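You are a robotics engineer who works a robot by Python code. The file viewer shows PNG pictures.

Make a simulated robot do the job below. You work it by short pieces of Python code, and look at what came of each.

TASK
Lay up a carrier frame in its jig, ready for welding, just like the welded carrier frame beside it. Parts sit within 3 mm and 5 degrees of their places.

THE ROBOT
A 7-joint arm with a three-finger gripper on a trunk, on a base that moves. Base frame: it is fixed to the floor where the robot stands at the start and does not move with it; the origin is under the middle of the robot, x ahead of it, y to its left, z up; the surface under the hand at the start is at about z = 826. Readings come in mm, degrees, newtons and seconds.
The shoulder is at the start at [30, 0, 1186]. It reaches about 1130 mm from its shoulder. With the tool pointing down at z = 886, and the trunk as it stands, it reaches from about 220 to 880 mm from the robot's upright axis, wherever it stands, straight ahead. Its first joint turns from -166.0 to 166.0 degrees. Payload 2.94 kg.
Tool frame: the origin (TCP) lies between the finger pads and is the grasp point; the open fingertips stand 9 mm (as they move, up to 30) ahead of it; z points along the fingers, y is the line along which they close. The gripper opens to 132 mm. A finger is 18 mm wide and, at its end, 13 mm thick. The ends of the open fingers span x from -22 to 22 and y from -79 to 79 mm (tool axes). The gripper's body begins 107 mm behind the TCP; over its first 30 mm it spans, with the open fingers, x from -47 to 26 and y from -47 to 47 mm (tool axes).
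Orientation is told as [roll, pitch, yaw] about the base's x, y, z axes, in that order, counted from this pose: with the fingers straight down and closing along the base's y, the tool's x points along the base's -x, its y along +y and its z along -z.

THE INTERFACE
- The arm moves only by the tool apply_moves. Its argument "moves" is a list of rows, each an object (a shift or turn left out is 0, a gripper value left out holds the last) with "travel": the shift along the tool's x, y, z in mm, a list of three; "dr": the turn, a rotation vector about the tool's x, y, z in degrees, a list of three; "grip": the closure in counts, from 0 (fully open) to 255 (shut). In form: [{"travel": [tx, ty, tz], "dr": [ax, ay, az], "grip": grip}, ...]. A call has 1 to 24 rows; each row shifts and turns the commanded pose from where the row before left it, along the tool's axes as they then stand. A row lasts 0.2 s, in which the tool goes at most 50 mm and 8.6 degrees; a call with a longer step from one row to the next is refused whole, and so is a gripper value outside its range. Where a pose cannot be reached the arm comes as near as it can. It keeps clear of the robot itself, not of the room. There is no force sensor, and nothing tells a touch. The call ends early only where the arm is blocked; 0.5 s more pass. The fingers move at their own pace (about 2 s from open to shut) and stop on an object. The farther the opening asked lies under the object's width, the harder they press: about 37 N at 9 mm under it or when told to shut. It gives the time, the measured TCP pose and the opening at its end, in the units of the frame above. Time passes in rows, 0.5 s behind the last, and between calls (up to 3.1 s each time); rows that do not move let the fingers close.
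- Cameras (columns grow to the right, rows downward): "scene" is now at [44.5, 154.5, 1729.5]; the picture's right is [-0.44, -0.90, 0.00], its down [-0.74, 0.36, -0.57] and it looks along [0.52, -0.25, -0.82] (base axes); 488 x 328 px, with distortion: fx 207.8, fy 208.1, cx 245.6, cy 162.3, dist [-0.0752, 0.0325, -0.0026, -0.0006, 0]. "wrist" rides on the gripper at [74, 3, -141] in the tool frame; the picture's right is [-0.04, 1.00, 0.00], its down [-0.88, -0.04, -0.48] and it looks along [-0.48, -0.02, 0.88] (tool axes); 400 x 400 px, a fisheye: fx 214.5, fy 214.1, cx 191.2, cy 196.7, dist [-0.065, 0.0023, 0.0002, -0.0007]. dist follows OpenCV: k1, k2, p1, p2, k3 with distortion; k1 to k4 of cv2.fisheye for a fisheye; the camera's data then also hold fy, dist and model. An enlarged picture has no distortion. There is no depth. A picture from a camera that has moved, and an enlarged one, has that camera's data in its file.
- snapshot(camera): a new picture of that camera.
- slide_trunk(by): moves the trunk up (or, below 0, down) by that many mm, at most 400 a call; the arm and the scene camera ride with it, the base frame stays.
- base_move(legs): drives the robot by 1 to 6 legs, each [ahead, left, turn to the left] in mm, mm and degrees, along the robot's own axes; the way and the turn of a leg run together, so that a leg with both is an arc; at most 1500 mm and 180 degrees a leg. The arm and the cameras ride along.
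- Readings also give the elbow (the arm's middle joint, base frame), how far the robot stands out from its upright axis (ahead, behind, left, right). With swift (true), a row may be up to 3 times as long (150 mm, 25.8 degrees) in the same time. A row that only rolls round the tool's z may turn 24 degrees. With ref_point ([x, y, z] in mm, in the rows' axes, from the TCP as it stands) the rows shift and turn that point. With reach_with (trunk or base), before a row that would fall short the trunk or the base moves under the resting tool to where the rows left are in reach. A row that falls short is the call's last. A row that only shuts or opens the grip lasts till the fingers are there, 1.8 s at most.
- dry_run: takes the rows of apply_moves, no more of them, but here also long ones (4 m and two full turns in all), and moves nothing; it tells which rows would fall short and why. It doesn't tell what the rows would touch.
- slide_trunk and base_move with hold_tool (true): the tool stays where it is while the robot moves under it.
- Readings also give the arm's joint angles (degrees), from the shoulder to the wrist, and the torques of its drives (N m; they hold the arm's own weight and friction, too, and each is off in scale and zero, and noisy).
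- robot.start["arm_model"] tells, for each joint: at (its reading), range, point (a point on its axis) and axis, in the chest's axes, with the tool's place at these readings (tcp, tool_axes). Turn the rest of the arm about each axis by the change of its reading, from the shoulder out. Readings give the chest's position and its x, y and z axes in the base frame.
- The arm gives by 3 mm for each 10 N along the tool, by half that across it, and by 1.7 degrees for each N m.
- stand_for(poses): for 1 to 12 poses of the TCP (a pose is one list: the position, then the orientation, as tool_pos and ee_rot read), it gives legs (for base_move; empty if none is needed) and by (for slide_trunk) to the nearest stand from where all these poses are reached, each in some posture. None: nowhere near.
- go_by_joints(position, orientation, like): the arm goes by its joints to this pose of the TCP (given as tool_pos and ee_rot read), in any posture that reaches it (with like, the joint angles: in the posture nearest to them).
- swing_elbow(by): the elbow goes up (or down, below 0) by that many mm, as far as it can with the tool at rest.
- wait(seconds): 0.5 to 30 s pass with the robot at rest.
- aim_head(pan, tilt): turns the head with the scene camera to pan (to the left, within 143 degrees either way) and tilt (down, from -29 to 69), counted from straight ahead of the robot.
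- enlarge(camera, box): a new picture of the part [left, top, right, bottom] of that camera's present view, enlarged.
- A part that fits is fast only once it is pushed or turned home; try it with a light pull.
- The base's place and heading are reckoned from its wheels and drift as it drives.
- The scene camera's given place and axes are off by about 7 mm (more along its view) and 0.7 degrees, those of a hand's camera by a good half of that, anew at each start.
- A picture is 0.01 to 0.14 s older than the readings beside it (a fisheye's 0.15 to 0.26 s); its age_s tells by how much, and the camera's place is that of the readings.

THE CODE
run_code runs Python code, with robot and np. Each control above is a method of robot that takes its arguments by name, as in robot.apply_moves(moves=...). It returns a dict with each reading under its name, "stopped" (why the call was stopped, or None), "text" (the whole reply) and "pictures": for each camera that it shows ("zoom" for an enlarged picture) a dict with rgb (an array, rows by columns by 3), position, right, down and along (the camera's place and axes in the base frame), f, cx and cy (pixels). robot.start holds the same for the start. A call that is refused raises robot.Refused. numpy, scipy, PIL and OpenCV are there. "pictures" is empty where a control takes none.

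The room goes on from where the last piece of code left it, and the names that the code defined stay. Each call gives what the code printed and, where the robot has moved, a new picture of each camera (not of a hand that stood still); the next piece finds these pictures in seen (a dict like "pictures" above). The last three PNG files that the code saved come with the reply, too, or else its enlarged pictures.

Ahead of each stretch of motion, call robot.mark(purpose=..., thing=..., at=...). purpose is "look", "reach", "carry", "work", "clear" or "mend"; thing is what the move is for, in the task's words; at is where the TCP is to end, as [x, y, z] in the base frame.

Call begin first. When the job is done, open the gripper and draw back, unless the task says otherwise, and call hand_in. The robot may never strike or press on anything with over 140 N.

Request:
begin()

```text
The code runs in /workdir/runs/start0.
time_s: 0.0
tool_pos: [415.1, -293.0, 1091.0]
ee_rot: [-0.1, 0.0, -0.1]
opening: 132.2
joint angles: [37.5, 1.1, 23.9, 105.0, 0.1, 49.9, -37.6]
joint torques: [-0.27, -19.64, -17.82, -10.14, 0.08, 0.17, 0.19]
elbow: [135.7, -82.8, 1594.7]
trunk travel left (down, up): [-250.0, 290.0]
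robot x, y, heading: [-1.6, 4.4, -0.1]
stands out: [480.0, 270.0, 271.0, 381.0]
chest position: [4.4, -1.1, 1185.2]
chest axes: [[1.0, 0.0, -0.003], [0.0, 1.0, 0.001], [0.003, -0.001, 1.0]]
head pan, tilt: [-26.0, 54.8]
at 0 s; pictures: scene, wrist
```

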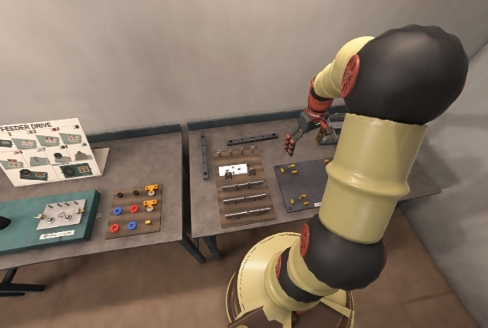

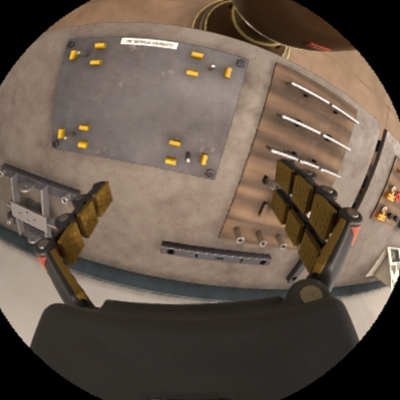

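```python
from PIL import Image
import cv2
print(robot.start.keys())
print(robot.start['text'])
for k,v in robot.start['pictures'].items():
    print(k,{a:b for a,b in v.items() if a!='rgb'})
print(robot.start['arm_model'])
r=robot.enlarge(camera='scene',box=[190,120,290,235])
print(r['text'], r['pictures']['zoom']['rgb'].shape)
r=robot.enlarge(camera='scene',box=[260,100,380,220])
r=robot.enlarge(camera='wrist',box=[0,130,130,260])
```

```text
dict_keys(['stopped', 'text', 'time_s', 'tool_pos', 'ee_rot', 'opening', 'joint angles', 'joint torques', 'elbow', 'trunk travel left (down, up)', 'robot x, y, heading', 'stands out', 'chest position', 'chest axes', 'head pan, tilt', 'pictures', 'arm_model'])
time_s: 0.0
tool_pos: [415.1, -293.0, 1091.0]
ee_rot: [-0.1, 0.0, -0.1]
opening: 132.2
joint angles: [37.5, 1.1, 23.9, 105.0, 0.1, 49.9, -37.6]
joint torques: [-0.27, -19.64, -17.82, -10.14, 0.08, 0.17, 0.19]
elbow: [135.7, -82.8, 1594.7]
trunk travel left (down, up): [-250.0, 290.0]
robot x, y, heading: [-1.6, 4.4, -0.1]
stands out: [480.0, 270.0, 271.0, 381.0]
chest position: [4.4, -1.1, 1185.2]
chest axes: [[1.0, 0.0, -0.003], [0.0, 1.0, 0.001], [0.003, -0.001, 1.0]]
head pan, tilt: [-26.0, 54.8]
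scene {'position': array([  44.5,  154.5, 1729.5]), 'right': array([-4.385e-01, -8.987e-01,  4.000e-04]), 'down': array([-0.7359,  0.3587, -0.5743]), 'along': array([ 0.516 , -0.2521, -0.8186]), 'f': 207.8, 'cx': 245.6, 'cy': 162.3, 'fy': 208.1, 'dist': array([-0.0752,  0.0325, -0.0026, -0.0006,  0.    ]), 'model': 'radial', 'age_s': 0.089}
wrist {'position': array([ 341. , -288.9, 1231.2]), 'right': array([4.370e-02, 9.991e-01, 9.000e-04]), 'down': array([ 0.8791, -0.0389,  0.4751]), 'along': array([ 0.4745, -0.0199, -0.88  ]), 'f': 214.5, 'cx': 191.2, 'cy': 196.7, 'fy': 214.1, 'dist': array([-0.065 ,  0.0023,  0.0002, -0.0007]), 'model': 'fisheye', 'age_s': 0.236}
{'at': [37.53, 1.09, 23.9, 105.03, 0.09, 49.88, -37.58], 'range': [[-164.0, 164.0], [-84.0, 118.0], [-26.0, 95.0], [2.0, 147.0], [-164.0, 164.0], [-115.0, 115.0], [-172.0, 172.0]], 'point': [[26.9, 1.0, -176.8], [26.4, 1.2, 1.2], [29.1, -1.2, 224.7], [133.3, -81.5, 410.2], [234.9, -159.5, 357.5], [406.0, -290.6, 177.6], [406.3, -290.7, 107.6]], 'axis': [[0.003, -0.001, -1.0], [0.6091, 0.7931, 0.0011], [0.6091, 0.7931, 0.0011], [0.6091, 0.7931, 0.0011], [0.6093, -0.4671, -0.6408], [0.6099, 0.7925, 0.0022], [0.0051, -0.0011, -1.0]], 'slides': [False, False, False, False, False, False, False], 'tcp': [407.3, -290.9, -90.4], 'tool_axes': [[-1.0, 0.0, -0.0051], [0.0, 1.0, -0.0011], [0.0051, -0.0011, -1.0]]}
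2.81 times; it has an f, cx and cy of its own (327, 488, 3)
at 0 s; pictures: 002_zoom.png, 003_zoom.png, 004_zoom.png
```

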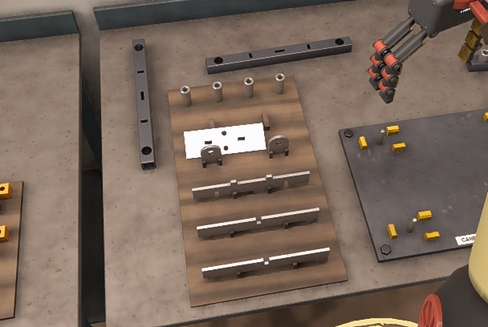

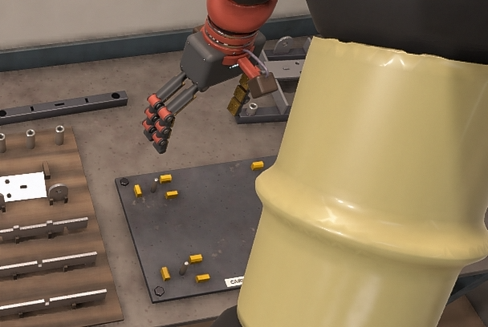

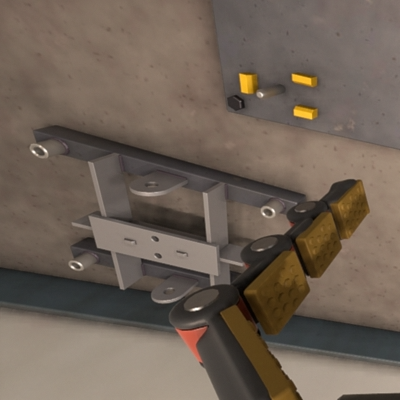

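```python
import pickle
Z={}
def zoom(cam,box,name=None,scale=2):
    r=robot.enlarge(camera=cam,box=box)
    p=r['pictures']['zoom']
    if name:
        Z[name]=p
        im=Image.fromarray(p['rgb']); im=im.resize((im.width*scale,im.height*scale),Image.LANCZOS); im.save(name+'.png')
    return p
p=zoom('wrist',[0,160,85,245],'w_model',2)
print({a:b for a,b in p.items() if a!='rgb'})
p=zoom('scene',[205,140,286,194],'s_parts1',2)
p=zoom('scene',[205,175,286,229],'s_parts2',2)
```

```text
{'position': array([ 341. , -288.9, 1231.2]), 'right': array([4.370e-02, 9.991e-01, 9.000e-04]), 'down': array([ 0.8791, -0.0389,  0.4751]), 'along': array([ 0.4745, -0.0199, -0.88  ]), 'f': 449.4, 'cx': 647.4, 'cy': 179.0, 'age_s': 0.236}
at 0 s; pictures: w_model.png, s_parts1.png, s_parts2.png
```

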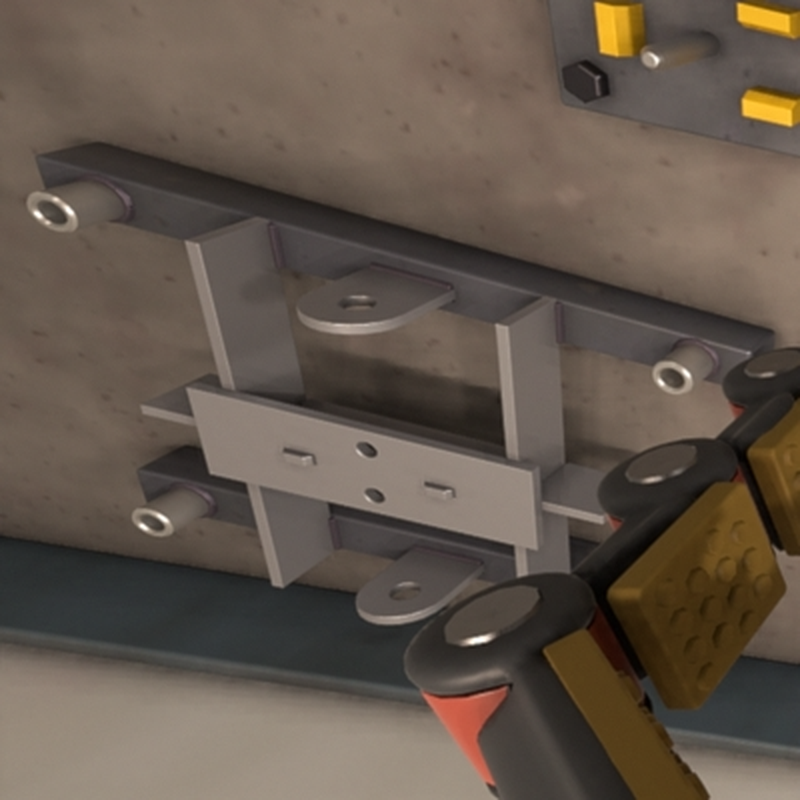

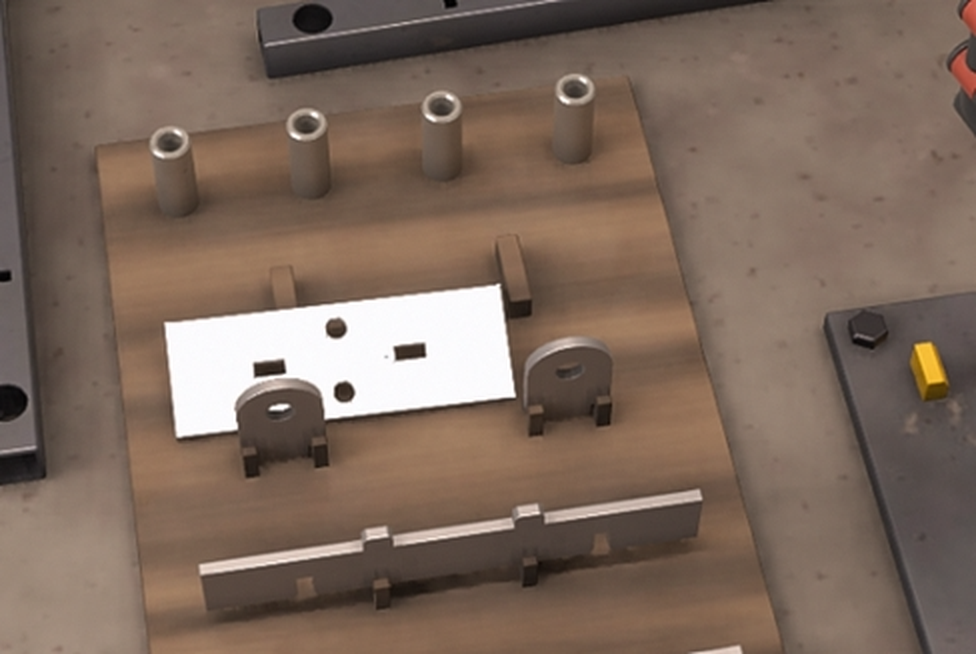

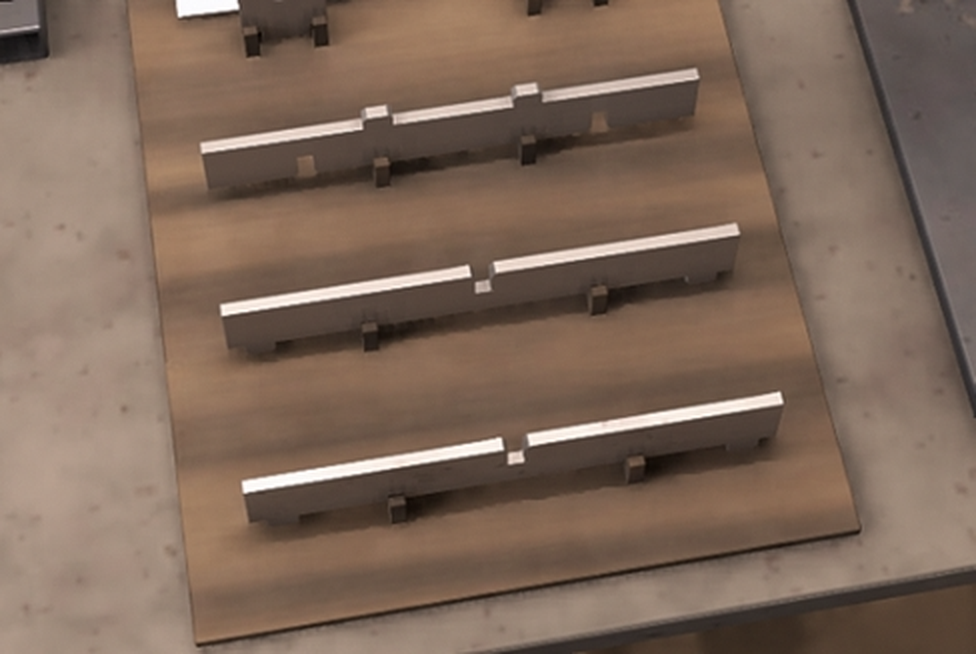

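```python
p=zoom('scene',[215,115,296,169],'s_rail1',2)
p=zoom('scene',[170,130,251,184],'s_rail2',2)
p=zoom('scene',[265,155,355,215],'s_jig',2)
```

```text
at 0 s; pictures: s_rail1.png, s_rail2.png, s_jig.png
```

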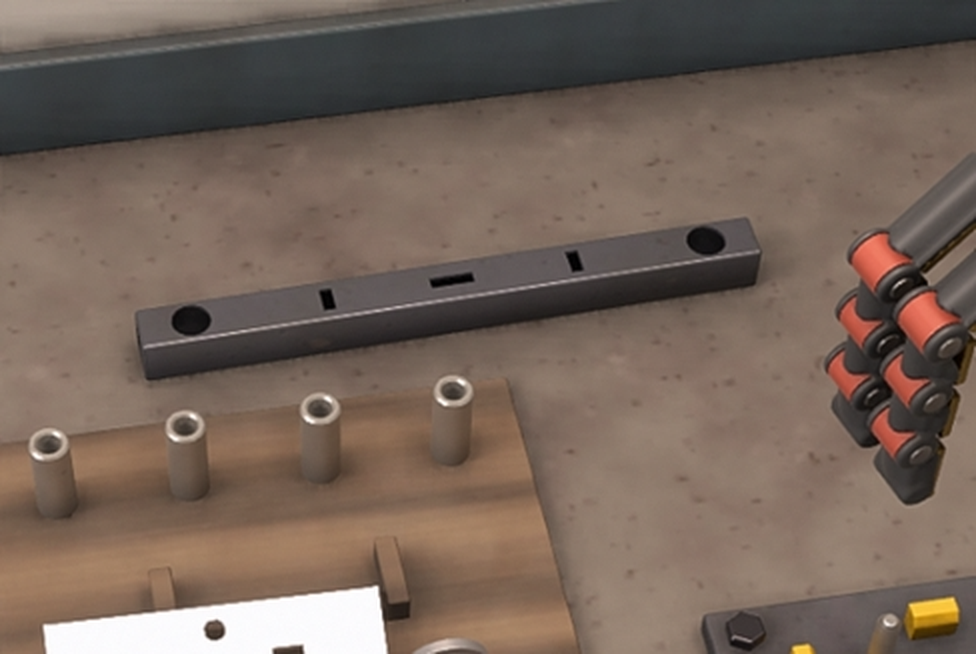

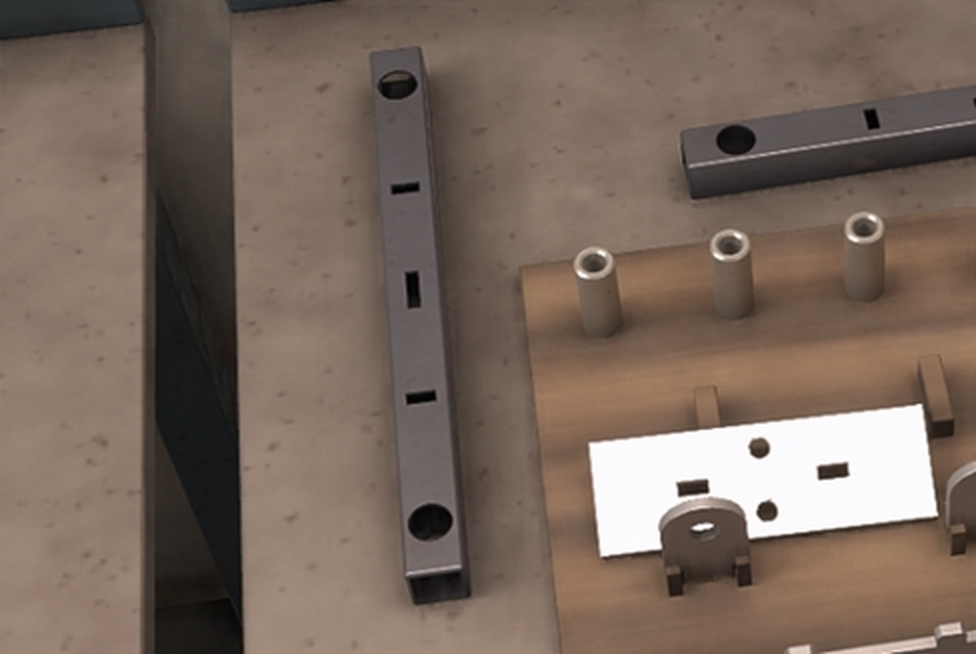

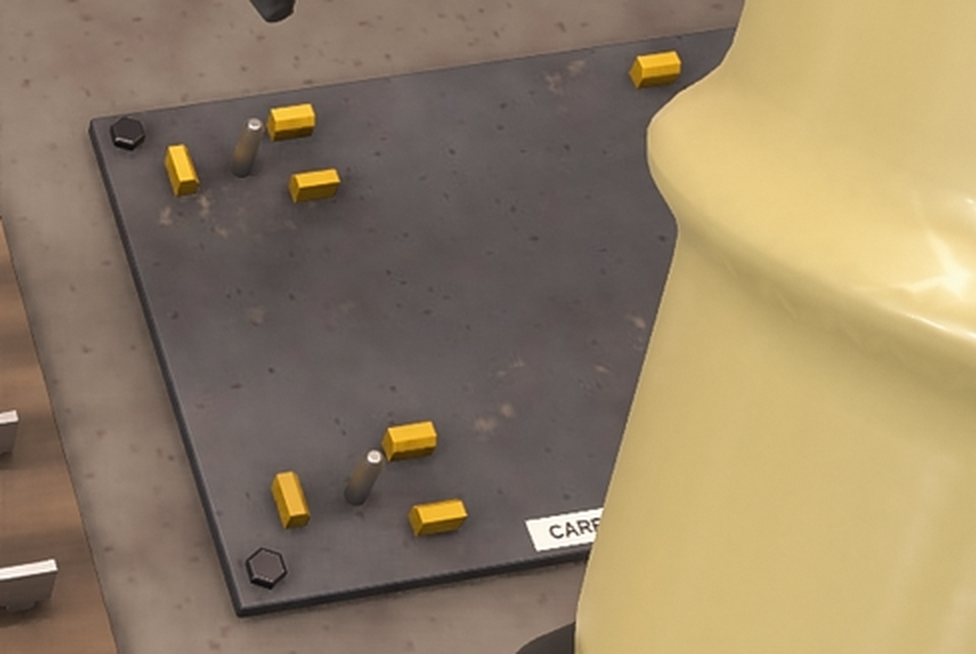

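```python
p=zoom('wrist',[45,20,255,190],'w_jig',2)
p=zoom('wrist',[155,205,285,295],'w_rail1',2)
p=zoom('wrist',[220,50,400,250],'w_parts',2)
```

```text
at 0 s; pictures: w_jig.png, w_rail1.png, w_parts.png
```

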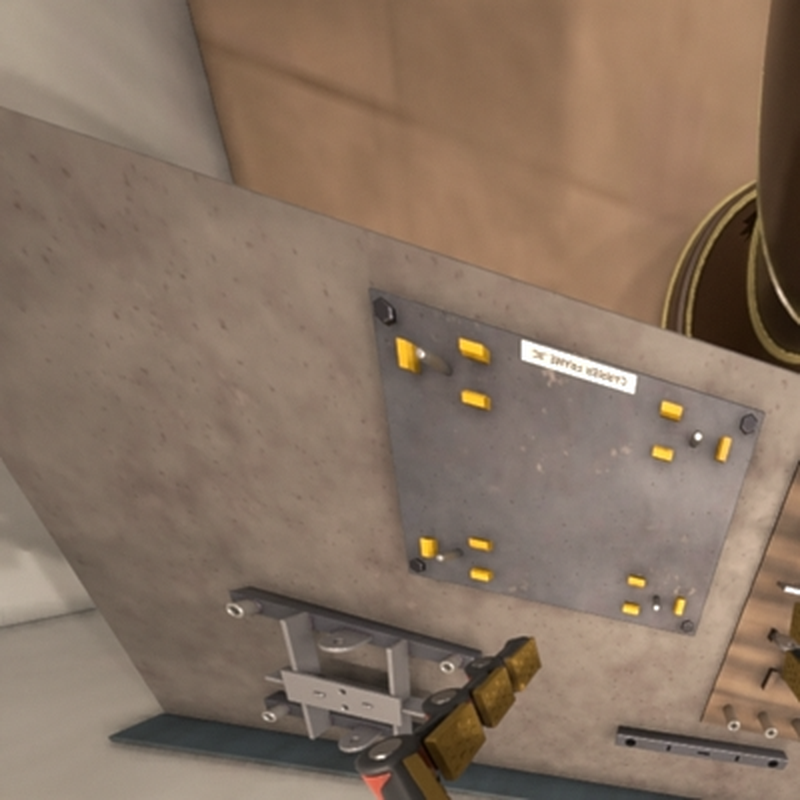

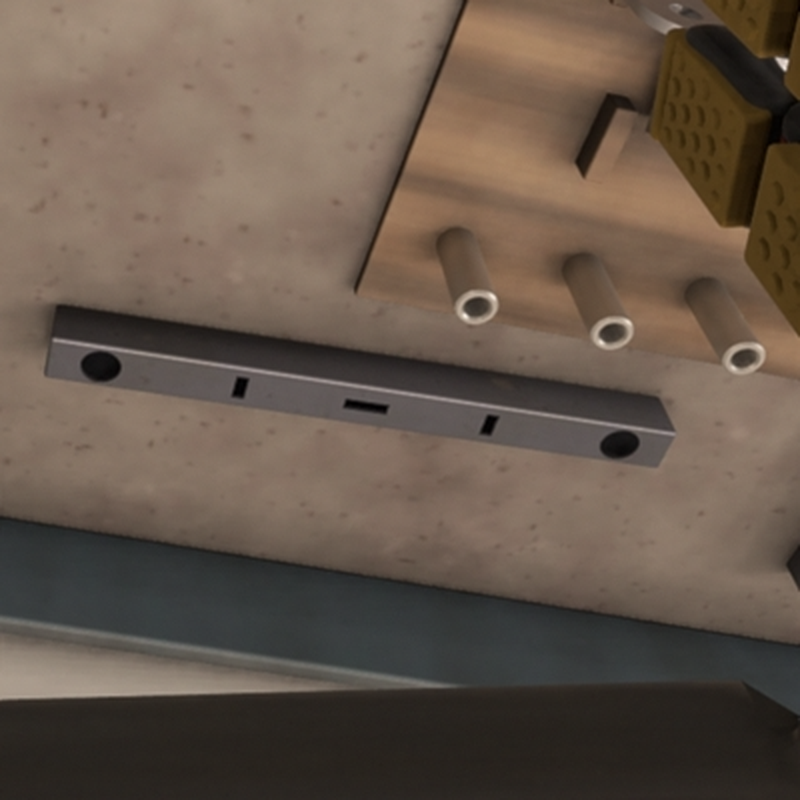

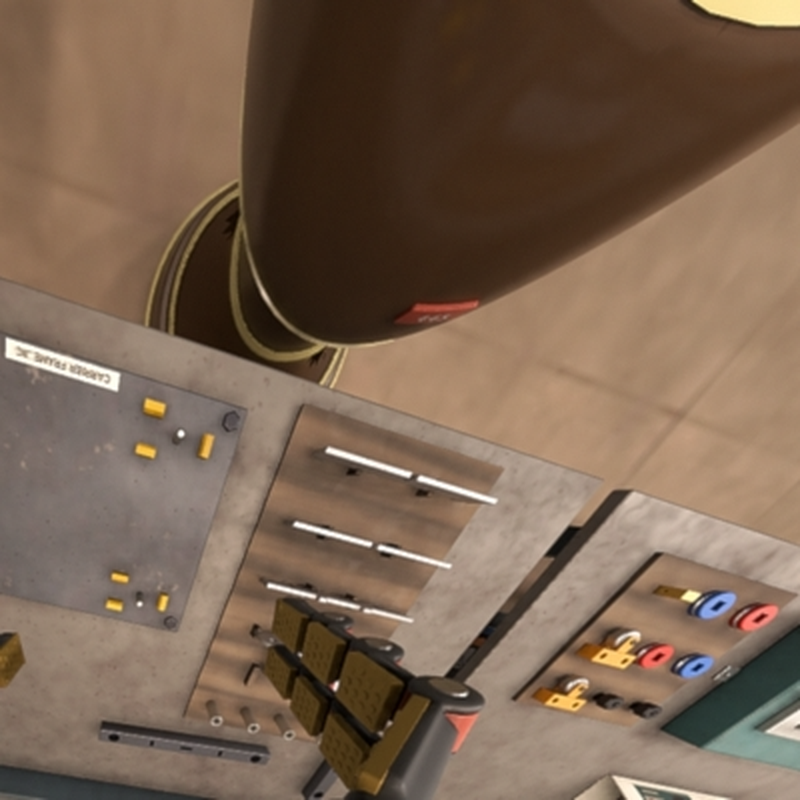

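```python
import numpy as np, cv2, pickle, os, time
from scipy.spatial.transform import Rotation as Rot
from scipy.optimize import least_squares
np.set_printoptions(precision=2,suppress=True,linewidth=160)
def camR(p): return np.array([p['right'],p['down'],p['along']],float)
def proj(p,X):
    X=np.asarray(X,float); c=(X-p['position'])@camR(p).T
    return np.stack([p['f']*c[...,0]/c[...,2]+p['cx'],p['f']*c[...,1]/c[...,2]+p['cy']],-1),c[...,2]
def ray(p,uv):
    d=np.array([(uv[0]-p['cx'])/p['f'],(uv[1]-p['cy'])/p['f'],1.0])@camR(p); return d/np.linalg.norm(d)
def onz(p,uv,z):
    d=ray(p,uv); return p['position']+d*(z-p['position'][2])/d[2]
def tiles(cam,box,step=None):
    w,h=(81,54) if cam=='scene' else (66,66)
    l,t,r,b=box; out=[]
    nx=max(1,int(np.ceil((r-l-6)/(w-6)))); ny=max(1,int(np.ceil((b-t-6)/(h-6))))
    for y in np.linspace(t,max(t,b-h),ny):
        for x in np.linspace(l,max(l,r-w),nx):
            try:
                out.append(robot.enlarge(camera=cam,box=[int(x),int(y),int(x)+w,int(y)+h])['pictures']['zoom'])
            except robot.Refused as e:
                print('ref',x,y,e)
    return out
t0=time.time()
S0=tiles('scene',[180,110,380,240]); print(len(S0),time.time()-t0)
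W0=tiles('wrist',[0,20,400,300]); print(len(W0),time.time()-t0)
print([round(p['f']) for p in S0]); print([round(p['f']) for p in W0])
def sample(pics,X):
    out=np.zeros(X.shape[:-1]+(3,),np.uint8); best=np.zeros(X.shape[:-1])
    for p in pics:
        uv,d=proj(p,X); H,W=p['rgb'].shape[:2]
        m=np.minimum(np.minimum(uv[...,0],W-1-uv[...,0]),np.minimum(uv[...,1],H-1-uv[...,1]))
        sc=np.where((m>1)&(d>0),p['f']*(1+0.0005*np.minimum(m,100)),0)
        sel=sc>best
        if not sel.any(): continue
        im=cv2.remap(p['rgb'],uv[...,0].astype(np.float32),uv[...,1].astype(np.float32),cv2.INTER_CUBIC)
        out[sel]=im[sel]; best[sel]=sc[sel]
    return out
def ortho_base(pics,z,x0,x1,y0,y1,res=1.0,name='o.png'):
    xs=np.arange(x1,x0,-res); ys=np.arange(y1,y0,-res)
    X=np.stack(list(np.meshgrid(xs,ys,indexing='ij'))+[np.full((len(xs),len(ys)),z)],-1)
    im=sample(pics,X).copy()
    for x in range(int(np.ceil(x0/100)*100),int(x1),100):
        r=int((x1-x)/res); cv2.line(im,(0,r),(im.shape[1],r),(0,255,0),1); cv2.putText(im,str(x),(2,r-2),0,0.45,(0,255,0),1)
    for y in range(int(np.ceil(y0/100)*100),int(y1),100):
        c=int((y1-y)/res); cv2.line(im,(c,0),(c,im.shape[0]),(0,255,0),1); cv2.putText(im,str(y),(c+2,12),0,0.45,(0,255,0),1)
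    Image.fromarray(im).save(name)
ortho_base(S0,826,100,850,-850,250,1.0,'o1.png')
ortho_base(W0,826,100,850,-850,250,1.0,'o2.png')
```

```text
9 4.171706914901733
35 23.31959295272827
[1242, 1236, 1196, 1241, 1236, 1193, 1226, 1222, 1182]
[277, 228, 551, 637, 504, 242, 288, 220, 679, 899, 984, 850, 572, 222, 481, 853, 1145, 1219, 1071, 744, 361, 525, 901, 1180, 1256, 1114, 794, 400, 391, 752, 1012, 1090, 966, 644, 208]
at 0 s; pictures: o1.png, o2.png
```

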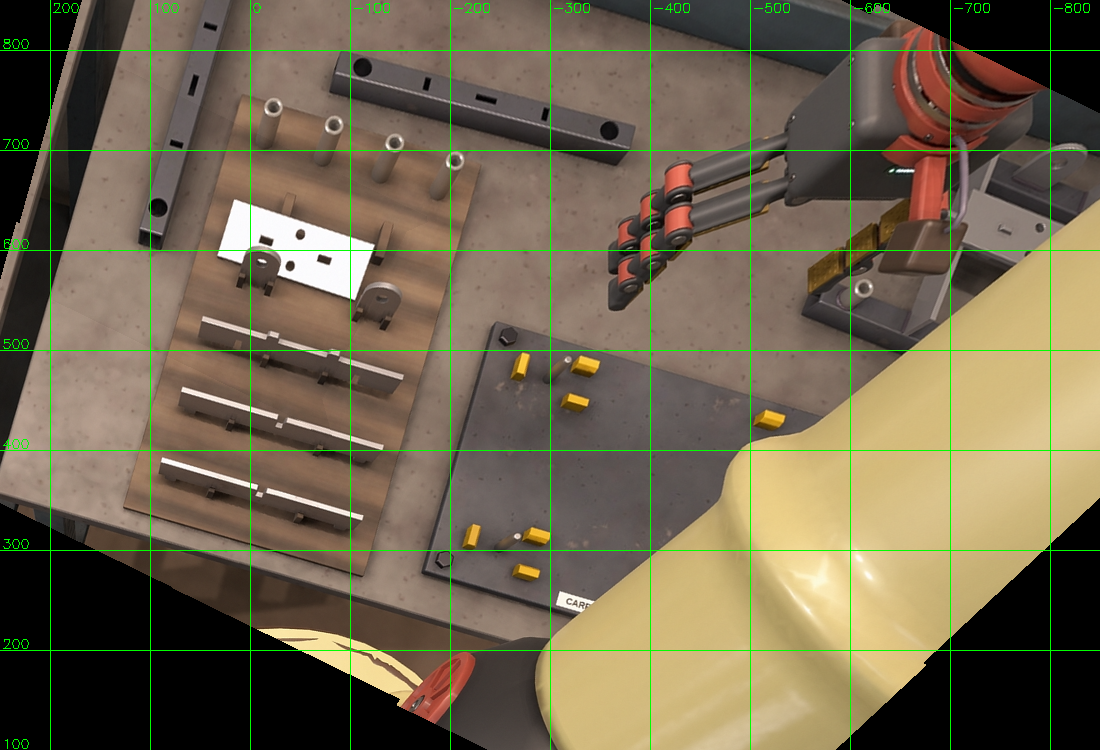

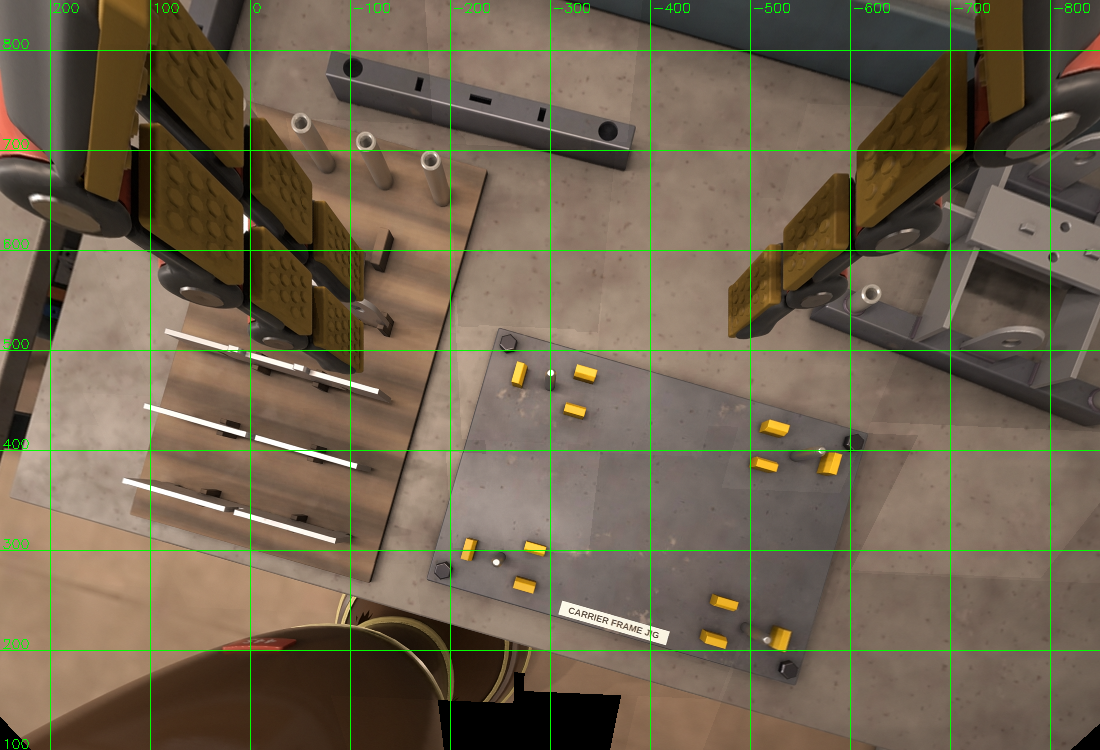

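```python
def uv_axes(yaw):
    a=np.radians(yaw); return np.array([np.cos(a),np.sin(a),0]),np.array([-np.sin(a),np.cos(a),0])
def plane_img(pics,o,er,eu,w,h,res):
    a=(np.arange(int(w/res))-int(w/res)/2+0.5)*res; b=-(np.arange(int(h/res))-int(h/res)/2+0.5)*res
    X=np.asarray(o,float)+a[None,:,None]*er+b[:,None,None]*eu
    return sample(pics,X).copy()
def ticks(im,w,h,res,step=10,grid=False,a0=0,b0=0):
    H,W=im.shape[:2]; ov=im.copy()
    for t in np.arange(np.ceil((a0-w/2)/step)*step,a0+w/2,step):
        c=int(round((t-a0)/res+W/2-0.5)); cv2.line(im,(c,0),(c,7),(0,255,0),1); cv2.line(im,(c,H-8),(c,H),(0,255,0),1)
        if grid: cv2.line(ov,(c,0),(c,H),(0,255,0),1)
        if step/res>=30 or round(t/step)%2==0: cv2.putText(im,'%g'%t,(c-8,19),0,0.36,(0,255,0),1)
    for t in np.arange(np.ceil((b0-h/2)/step)*step,b0+h/2,step):
        r=int(round(-(t-b0)/res+H/2-0.5)); cv2.line(im,(0,r),(7,r),(0,255,0),1); cv2.line(im,(W-8,r),(W,r),(0,255,0),1)
        if grid: cv2.line(ov,(0,r),(W,r),(0,255,0),1)
        cv2.putText(im,'%g'%t,(9,r+4),0,0.36,(0,255,0),1)
    if grid: im[:]=cv2.addWeighted(im,0.75,ov,0.25,0)
    return im
def plan(pics,o,yaw,w,h,res,step=10,grid=False):
    u,v=uv_axes(yaw); return ticks(plane_img(pics,o,-v,u,w,h,res),w,h,res,step,grid)
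def save(im,name): Image.fromarray(im).save(name)
Wm=[Z['w_model']]+[robot.enlarge(camera='wrist',box=b)['pictures']['zoom'] for b in ([0,160,45,205],[30,170,80,220],[0,195,50,245],[25,195,70,240],[5,180,60,235])]
print([p['f'] for p in Wm])
save(plan(Wm+W0,[555,-720,841],-21,380,330,0.35,20),'o1.png')
save(plan(Wm+W0,[555,-720,885],-21,380,330,0.35,20),'o2.png')
```

```text
[449.4, 706.1, 954.2, 629.3, 942.5, 654.6]
at 0 s; pictures: o1.png, o2.png
```

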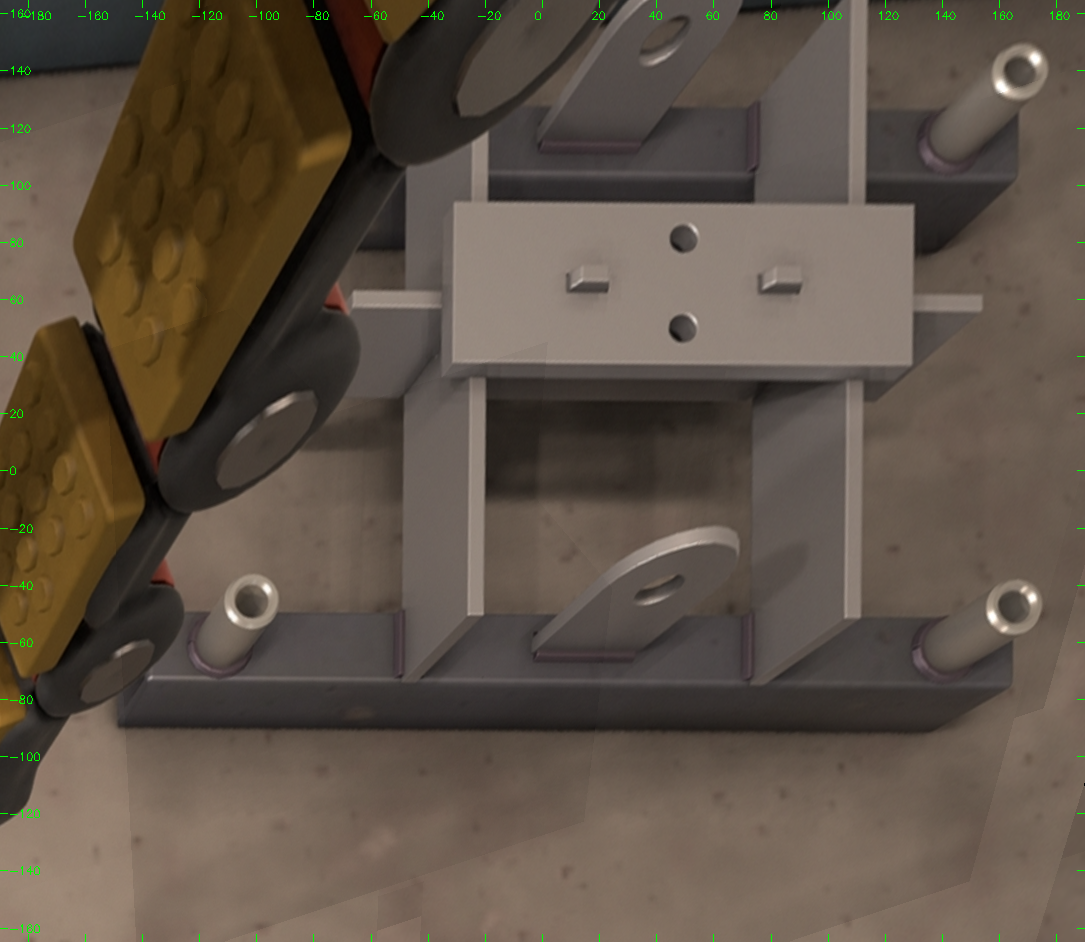

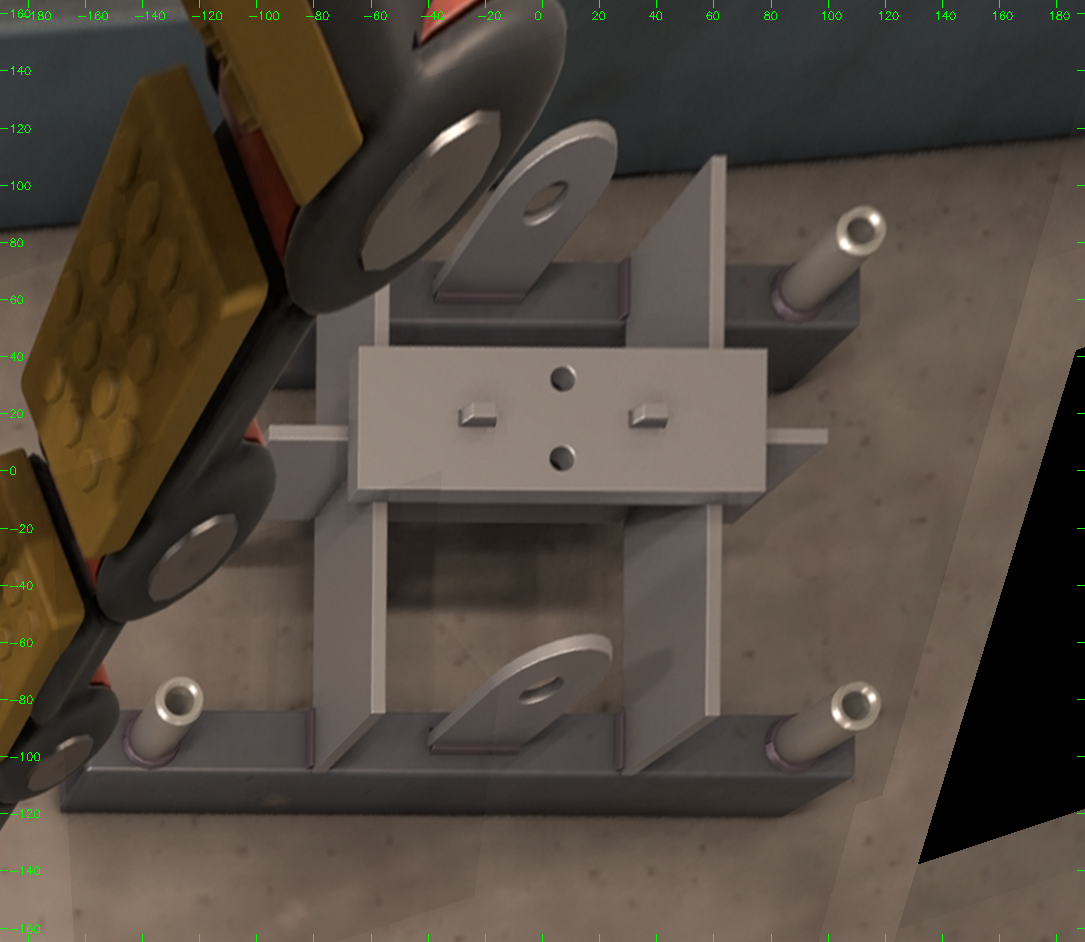

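```python
R0=np.diag([-1.,1,-1])
def Rof(rpy): return Rot.from_euler('xyz',rpy,degrees=True).as_matrix()@R0
def rpyof(R): return Rot.from_matrix(R@R0).as_euler('xyz',degrees=True)
CMD={'p':np.array(robot.start['tool_pos'],float),'R':Rof(robot.start['ee_rot']),'g':0}
LAST=robot.start
def rows_from(poses,p=None,R=None):
    p=CMD['p'].copy() if p is None else p; R=CMD['R'].copy() if R is None else R; rows=[]
    for q,Q,g in poses:
        row={'travel':[float(x) for x in R.T@(q-p)],'dr':[float(x) for x in Rot.from_matrix(R.T@Q).as_rotvec(degrees=True)]}
        if g is not None: row['grip']=int(round(g))
        rows.append(row); p=q; R=Q
    return rows
def line(p0,R0_,p1,R1,step=45,astep=8,g=None,n=None):
    rv=Rot.from_matrix(R0_.T@R1).as_rotvec()
    if n is None: n=max(1,int(np.ceil(max(np.linalg.norm(p1-p0)/step,np.degrees(np.linalg.norm(rv))/astep))))
    return [(p0+(p1-p0)*i/n,R0_@Rot.from_rotvec(rv*i/n).as_matrix(),g) for i in range(1,n+1)]
for tgt,yaw in [([735,-228,860],77),([735,-228,860],-103),([740,55,860],-14)]:
    ps=line(CMD['p'],CMD['R'],np.array(tgt,float),Rof([0,0,yaw]))
    print(robot.dry_run(moves=rows_from(ps))['text'])
print(robot.stand_for(poses=[[735,-228,850,0,0,77],[740,55,850,0,0,-14],[255,-370,860,0,0,74],[350,0,880,0,0,74],[215,-495,880,0,0,74]]))
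save(plan(S0,[600,-65,826],-15.7,260,220,0.25,20),'o1.png')
save(plan(S0,[735,-228,841],-13,330,80,0.3,20),'o2.png')
save(plan(W0,[735,-228,841],-13,330,80,0.3,20),'o3.png')
```

```text
every row is in reach
every row is in reach
every row is in reach
{'stopped': None, 'text': 'legs: [[75.0, 0.0, 0.0]]\nby: 100.0', 'legs': [[75.0, 0.0, 0.0]], 'by': 100.0, 'pictures': {}}
at 0 s; pictures: scene, wrist, o1.png, o2.png, o3.png
```

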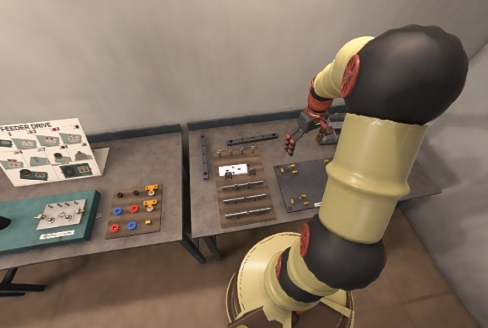

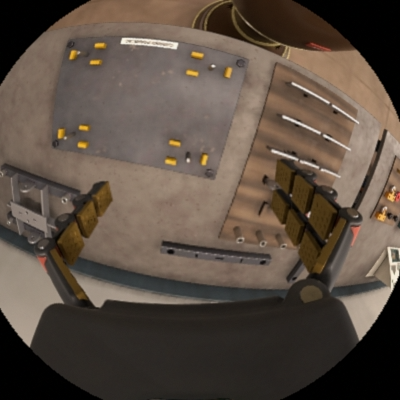

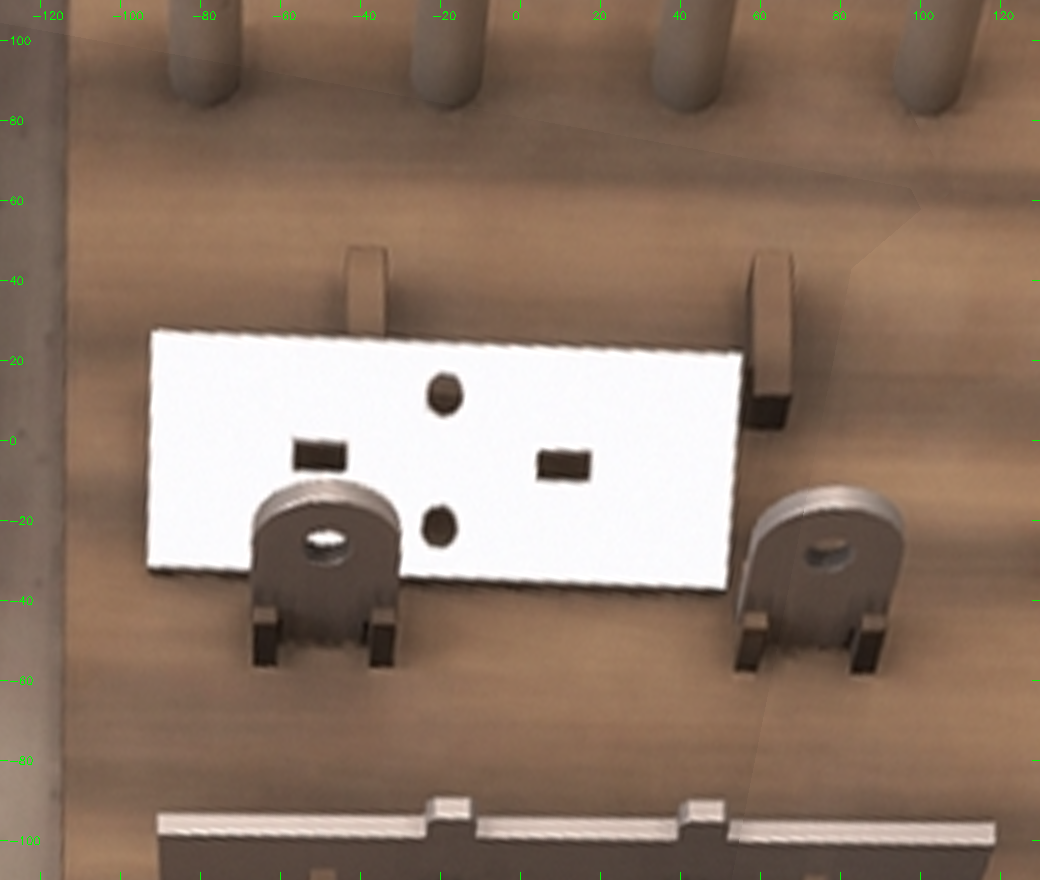

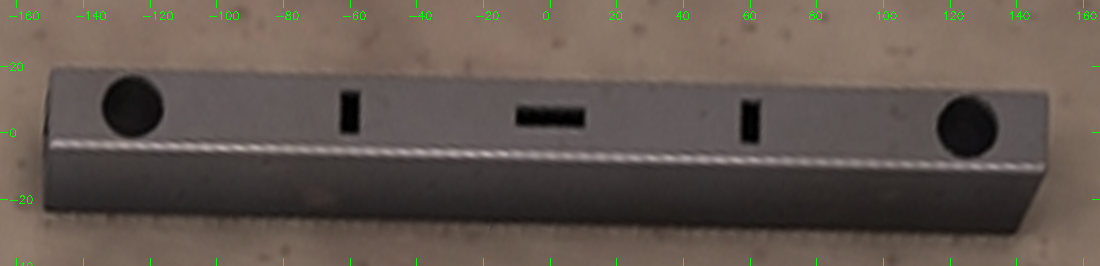

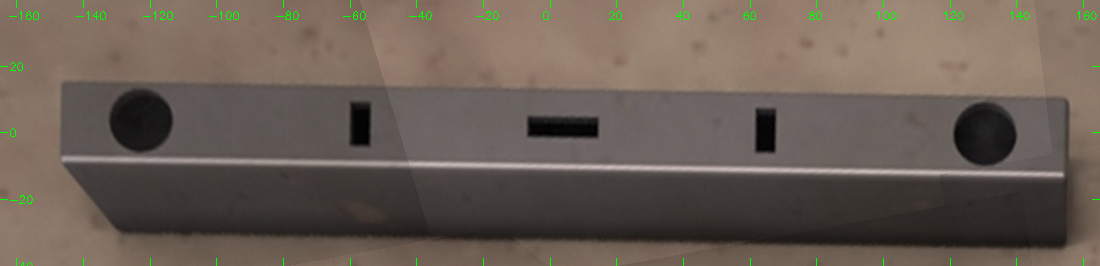

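```python
for ps in [[735,-228,850,0,0,77],[735,-228,850,0,0,-103],[740,55,850,0,0,-14],[255,-370,860,0,0,74],[255,-370,860,0,0,-106],[350,0,880,0,0,74],[350,0,880,0,0,-106],[215,-495,880,0,0,74],[700,-20,880,0,0,74]]:
    print(ps,robot.stand_for(poses=[ps])['text'].replace('\n',' '),'|',robot.dry_run(moves=rows_from([(np.array(ps[:3],float),Rof(ps[3:]),None)]))['text'])
```

```text
[735, -228, 850, 0, 0, 77] legs: [[75.0, 0.0, 0.0]] by: 0.0 | every row is in reach
[735, -228, 850, 0, 0, -103] legs: [[75.0, 0.0, 0.0]] by: 0.0 | every row is in reach
[740, 55, 850, 0, 0, -14] legs: [[75.0, 0.0, 0.0]] by: 0.0 | every row is in reach
[255, -370, 860, 0, 0, 74] legs: [] by: 0.0 | every row is in reach
[255, -370, 860, 0, 0, -106] legs: [] by: 0.0 | every row is in reach
[350, 0, 880, 0, 0, 74] legs: [] by: 0.0 | every row is in reach
[350, 0, 880, 0, 0, -106] legs: [] by: 0.0 | every row is in reach
[215, -495, 880, 0, 0, 74] legs: [] by: 0.0 | every row is in reach
[700, -20, 880, 0, 0, 74] legs: [] by: 0.0 | every row is in reach
at 0 s; pictures: scene, wrist
```

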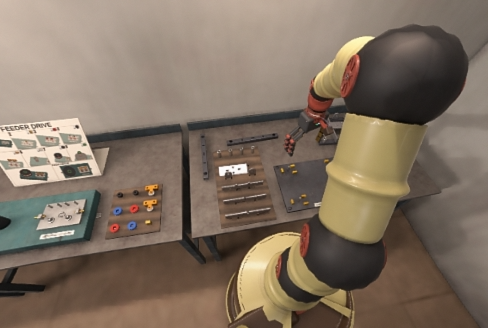

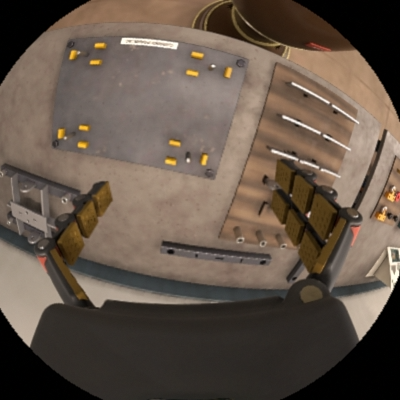

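```python
VIEWS=[]
def add_view(cam,pics,rd,tag):
    v={'cam':cam,'pics':pics,'tag':tag,'p0':np.array(pics[0]['position'],float),'C0':camR(pics[0]),'tp':np.array(rd['tool_pos'],float),'tR':Rof(rd['ee_rot']),'open':rd['opening'],'rd':{k:x for k,x in rd.items() if k not in('pictures','arm_model')}}
    VIEWS.append(v); return v
add_view('scene',S0,robot.start,'s0'); add_view('wrist',W0+Wm,robot.start,'w0')
def V(tag): return [v for v in VIEWS if v['tag']==tag][-1]
def run(poses,**kw):
    global LAST
    for i in range(0,len(poses),24):
        ch=poses[i:i+24]
        r=robot.apply_moves(moves=rows_from(ch),**kw); LAST=r
        CMD['p']=ch[-1][0].copy(); CMD['R']=ch[-1][1].copy()
        for q in ch:
            if q[2] is not None: CMD['g']=q[2]
        if r['stopped']: print('STOPPED',r['text']); break
    print('t',r['time_s'],'pos',r['tool_pos'],'rot',r['ee_rot'],'open',r['opening'],'| cmd',CMD['p'],rpyof(CMD['R']),'d',np.array(r['tool_pos'])-CMD['p'],'tq',r['joint torques'],'j',r['joint angles'],'chest',r['chest position'])
    return r
robot.mark(purpose='reach',thing='first rail',at=[737,-230,850])
r=run(line(CMD['p'],CMD['R'],np.array([590,-258,1030.]),Rof([0,0,38]),g=60))
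print(r['text'])
add_view('wrist',tiles('wrist',[0,20,400,320]),r,'w1')
add_view('scene',tiles('scene',[180,100,400,240]),r,'s1')
save(plan(V('w1')['pics'],[560,-200,826],-15.7,900,700,0.8,50),'o1.png')
```

```text
t 1.6 pos [588.6, -257.7, 1029.2] rot [0.3, 0.0, 38.0] open 100.6 | cmd [ 590. -258. 1030.] [ 0.  0. 38.] d [-1.4  0.3 -0.8] tq [0.33, -28.69, -20.88, -9.83, -0.04, 0.09, 0.11] j [24.9, 21.0, 22.4, 85.7, 0.2, 51.0, -62.9] chest [4.6, -0.4, 1185.9]
time_s: 1.6
tool_pos: [588.6, -257.7, 1029.2]
ee_rot: [0.3, 0.0, 38.0]
opening: 100.6
joint angles: [24.9, 21.0, 22.4, 85.7, 0.2, 51.0, -62.9]
joint torques: [0.33, -28.69, -20.88, -9.83, -0.04, 0.09, 0.11]
elbow: [268.8, -110.6, 1528.7]
joints allow a turn about the tool's z of: [230.0, -110.0]
trunk travel left (down, up): [-250.0, 290.0]
robot x, y, heading: [-1.6, 4.4, -0.1]
stands out: [653.0, 270.0, 272.0, 323.0]
chest position: [4.6, -0.4, 1185.9]
chest axes: [[1.0, 0.0, -0.0041], [0.0, 1.0, 0.0009], [0.0041, -0.0009, 1.0]]
head pan, tilt: [-26.0, 54.8]
at 2 s; pictures: scene, wrist, o1.png
```

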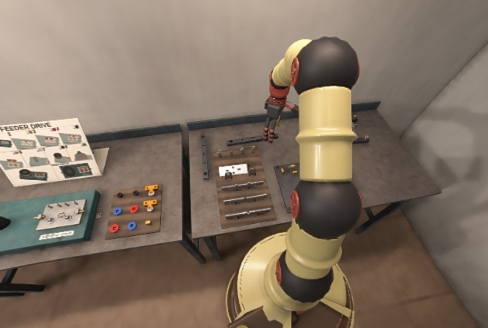

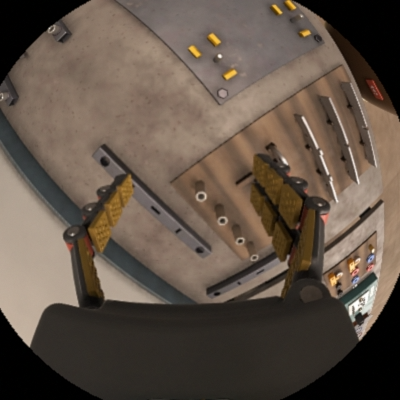

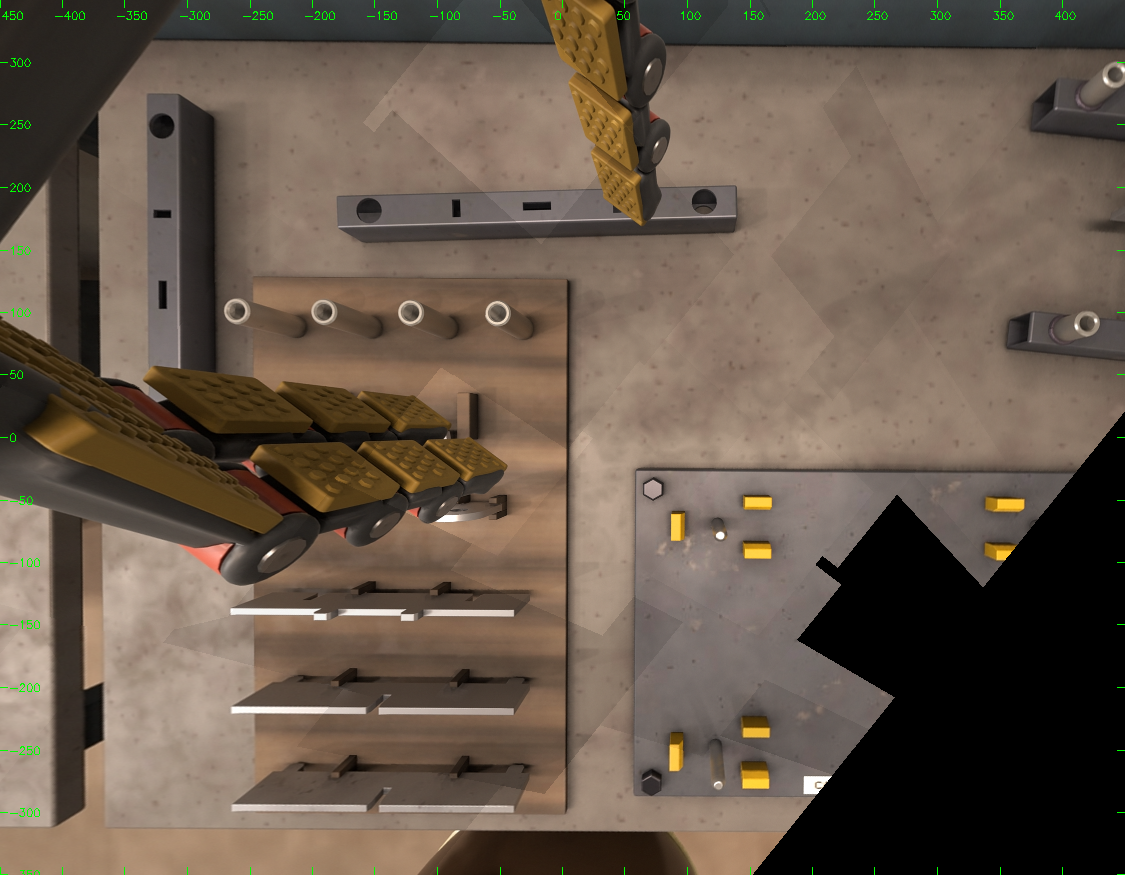

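```python
s=robot.snapshot(camera='wrist'); print(s['text']); print({a:b for a,b in s['pictures']['wrist'].items() if a!='rgb'}); print(V('w1')['p0'],V('w1')['C0'], [p['position'] for p in V('w1')['pics'][::8]])
r=run(line(CMD['p'],CMD['R'],np.array([737,-230,930.]),Rof([0,0,75.5]),g=150))
add_view('wrist',tiles('wrist',[0,0,400,320]),r,'w2')
add_view('scene',tiles('scene',[180,80,400,240]),r,'s2')
save(plan(V('w2')['pics'],[640,-200,841],-15.7,700,500,0.6,50),'o1.png')
```

```text
taken
{'position': array([ 529.9, -300.5, 1169.2]), 'right': array([-0.58,  0.82,  0.  ]), 'down': array([0.72, 0.51, 0.48]), 'along': array([ 0.39,  0.28, -0.88]), 'f': 214.5, 'cx': 191.2, 'cy': 196.7, 'fy': 214.1, 'dist': array([-0.07,  0.  ,  0.  , -0.  ]), 'model': 'fisheye', 'age_s': 0.215}
[ 529.9 -300.5 1169.2] [[-0.58  0.82  0.  ]
 [ 0.72  0.51  0.48]
 [ 0.39  0.28 -0.88]] [array([ 529.9, -300.5, 1169.2]), array([ 529.9, -300.5, 1169.2]), array([ 529.9, -300.5, 1169.2]), array([ 529.9, -300.5, 1169.2]), array([ 529.9, -300.5, 1169.2])]
t 3.9 pos [737.0, -229.2, 929.5] rot [-0.1, 0.0, 75.6] open 53.8 | cmd [ 737. -230.  930.] [ 0.   0.  75.5] d [ 0.   0.8 -0.5] tq [-0.62, -37.88, -23.37, -9.71, -0.02, 0.17, 0.17] j [18.0, 44.8, 17.8, 62.9, 0.0, 54.0, -93.6] chest [6.5, -1.3, 1185.4]
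at 4 s; pictures: scene, wrist, o1.png
```

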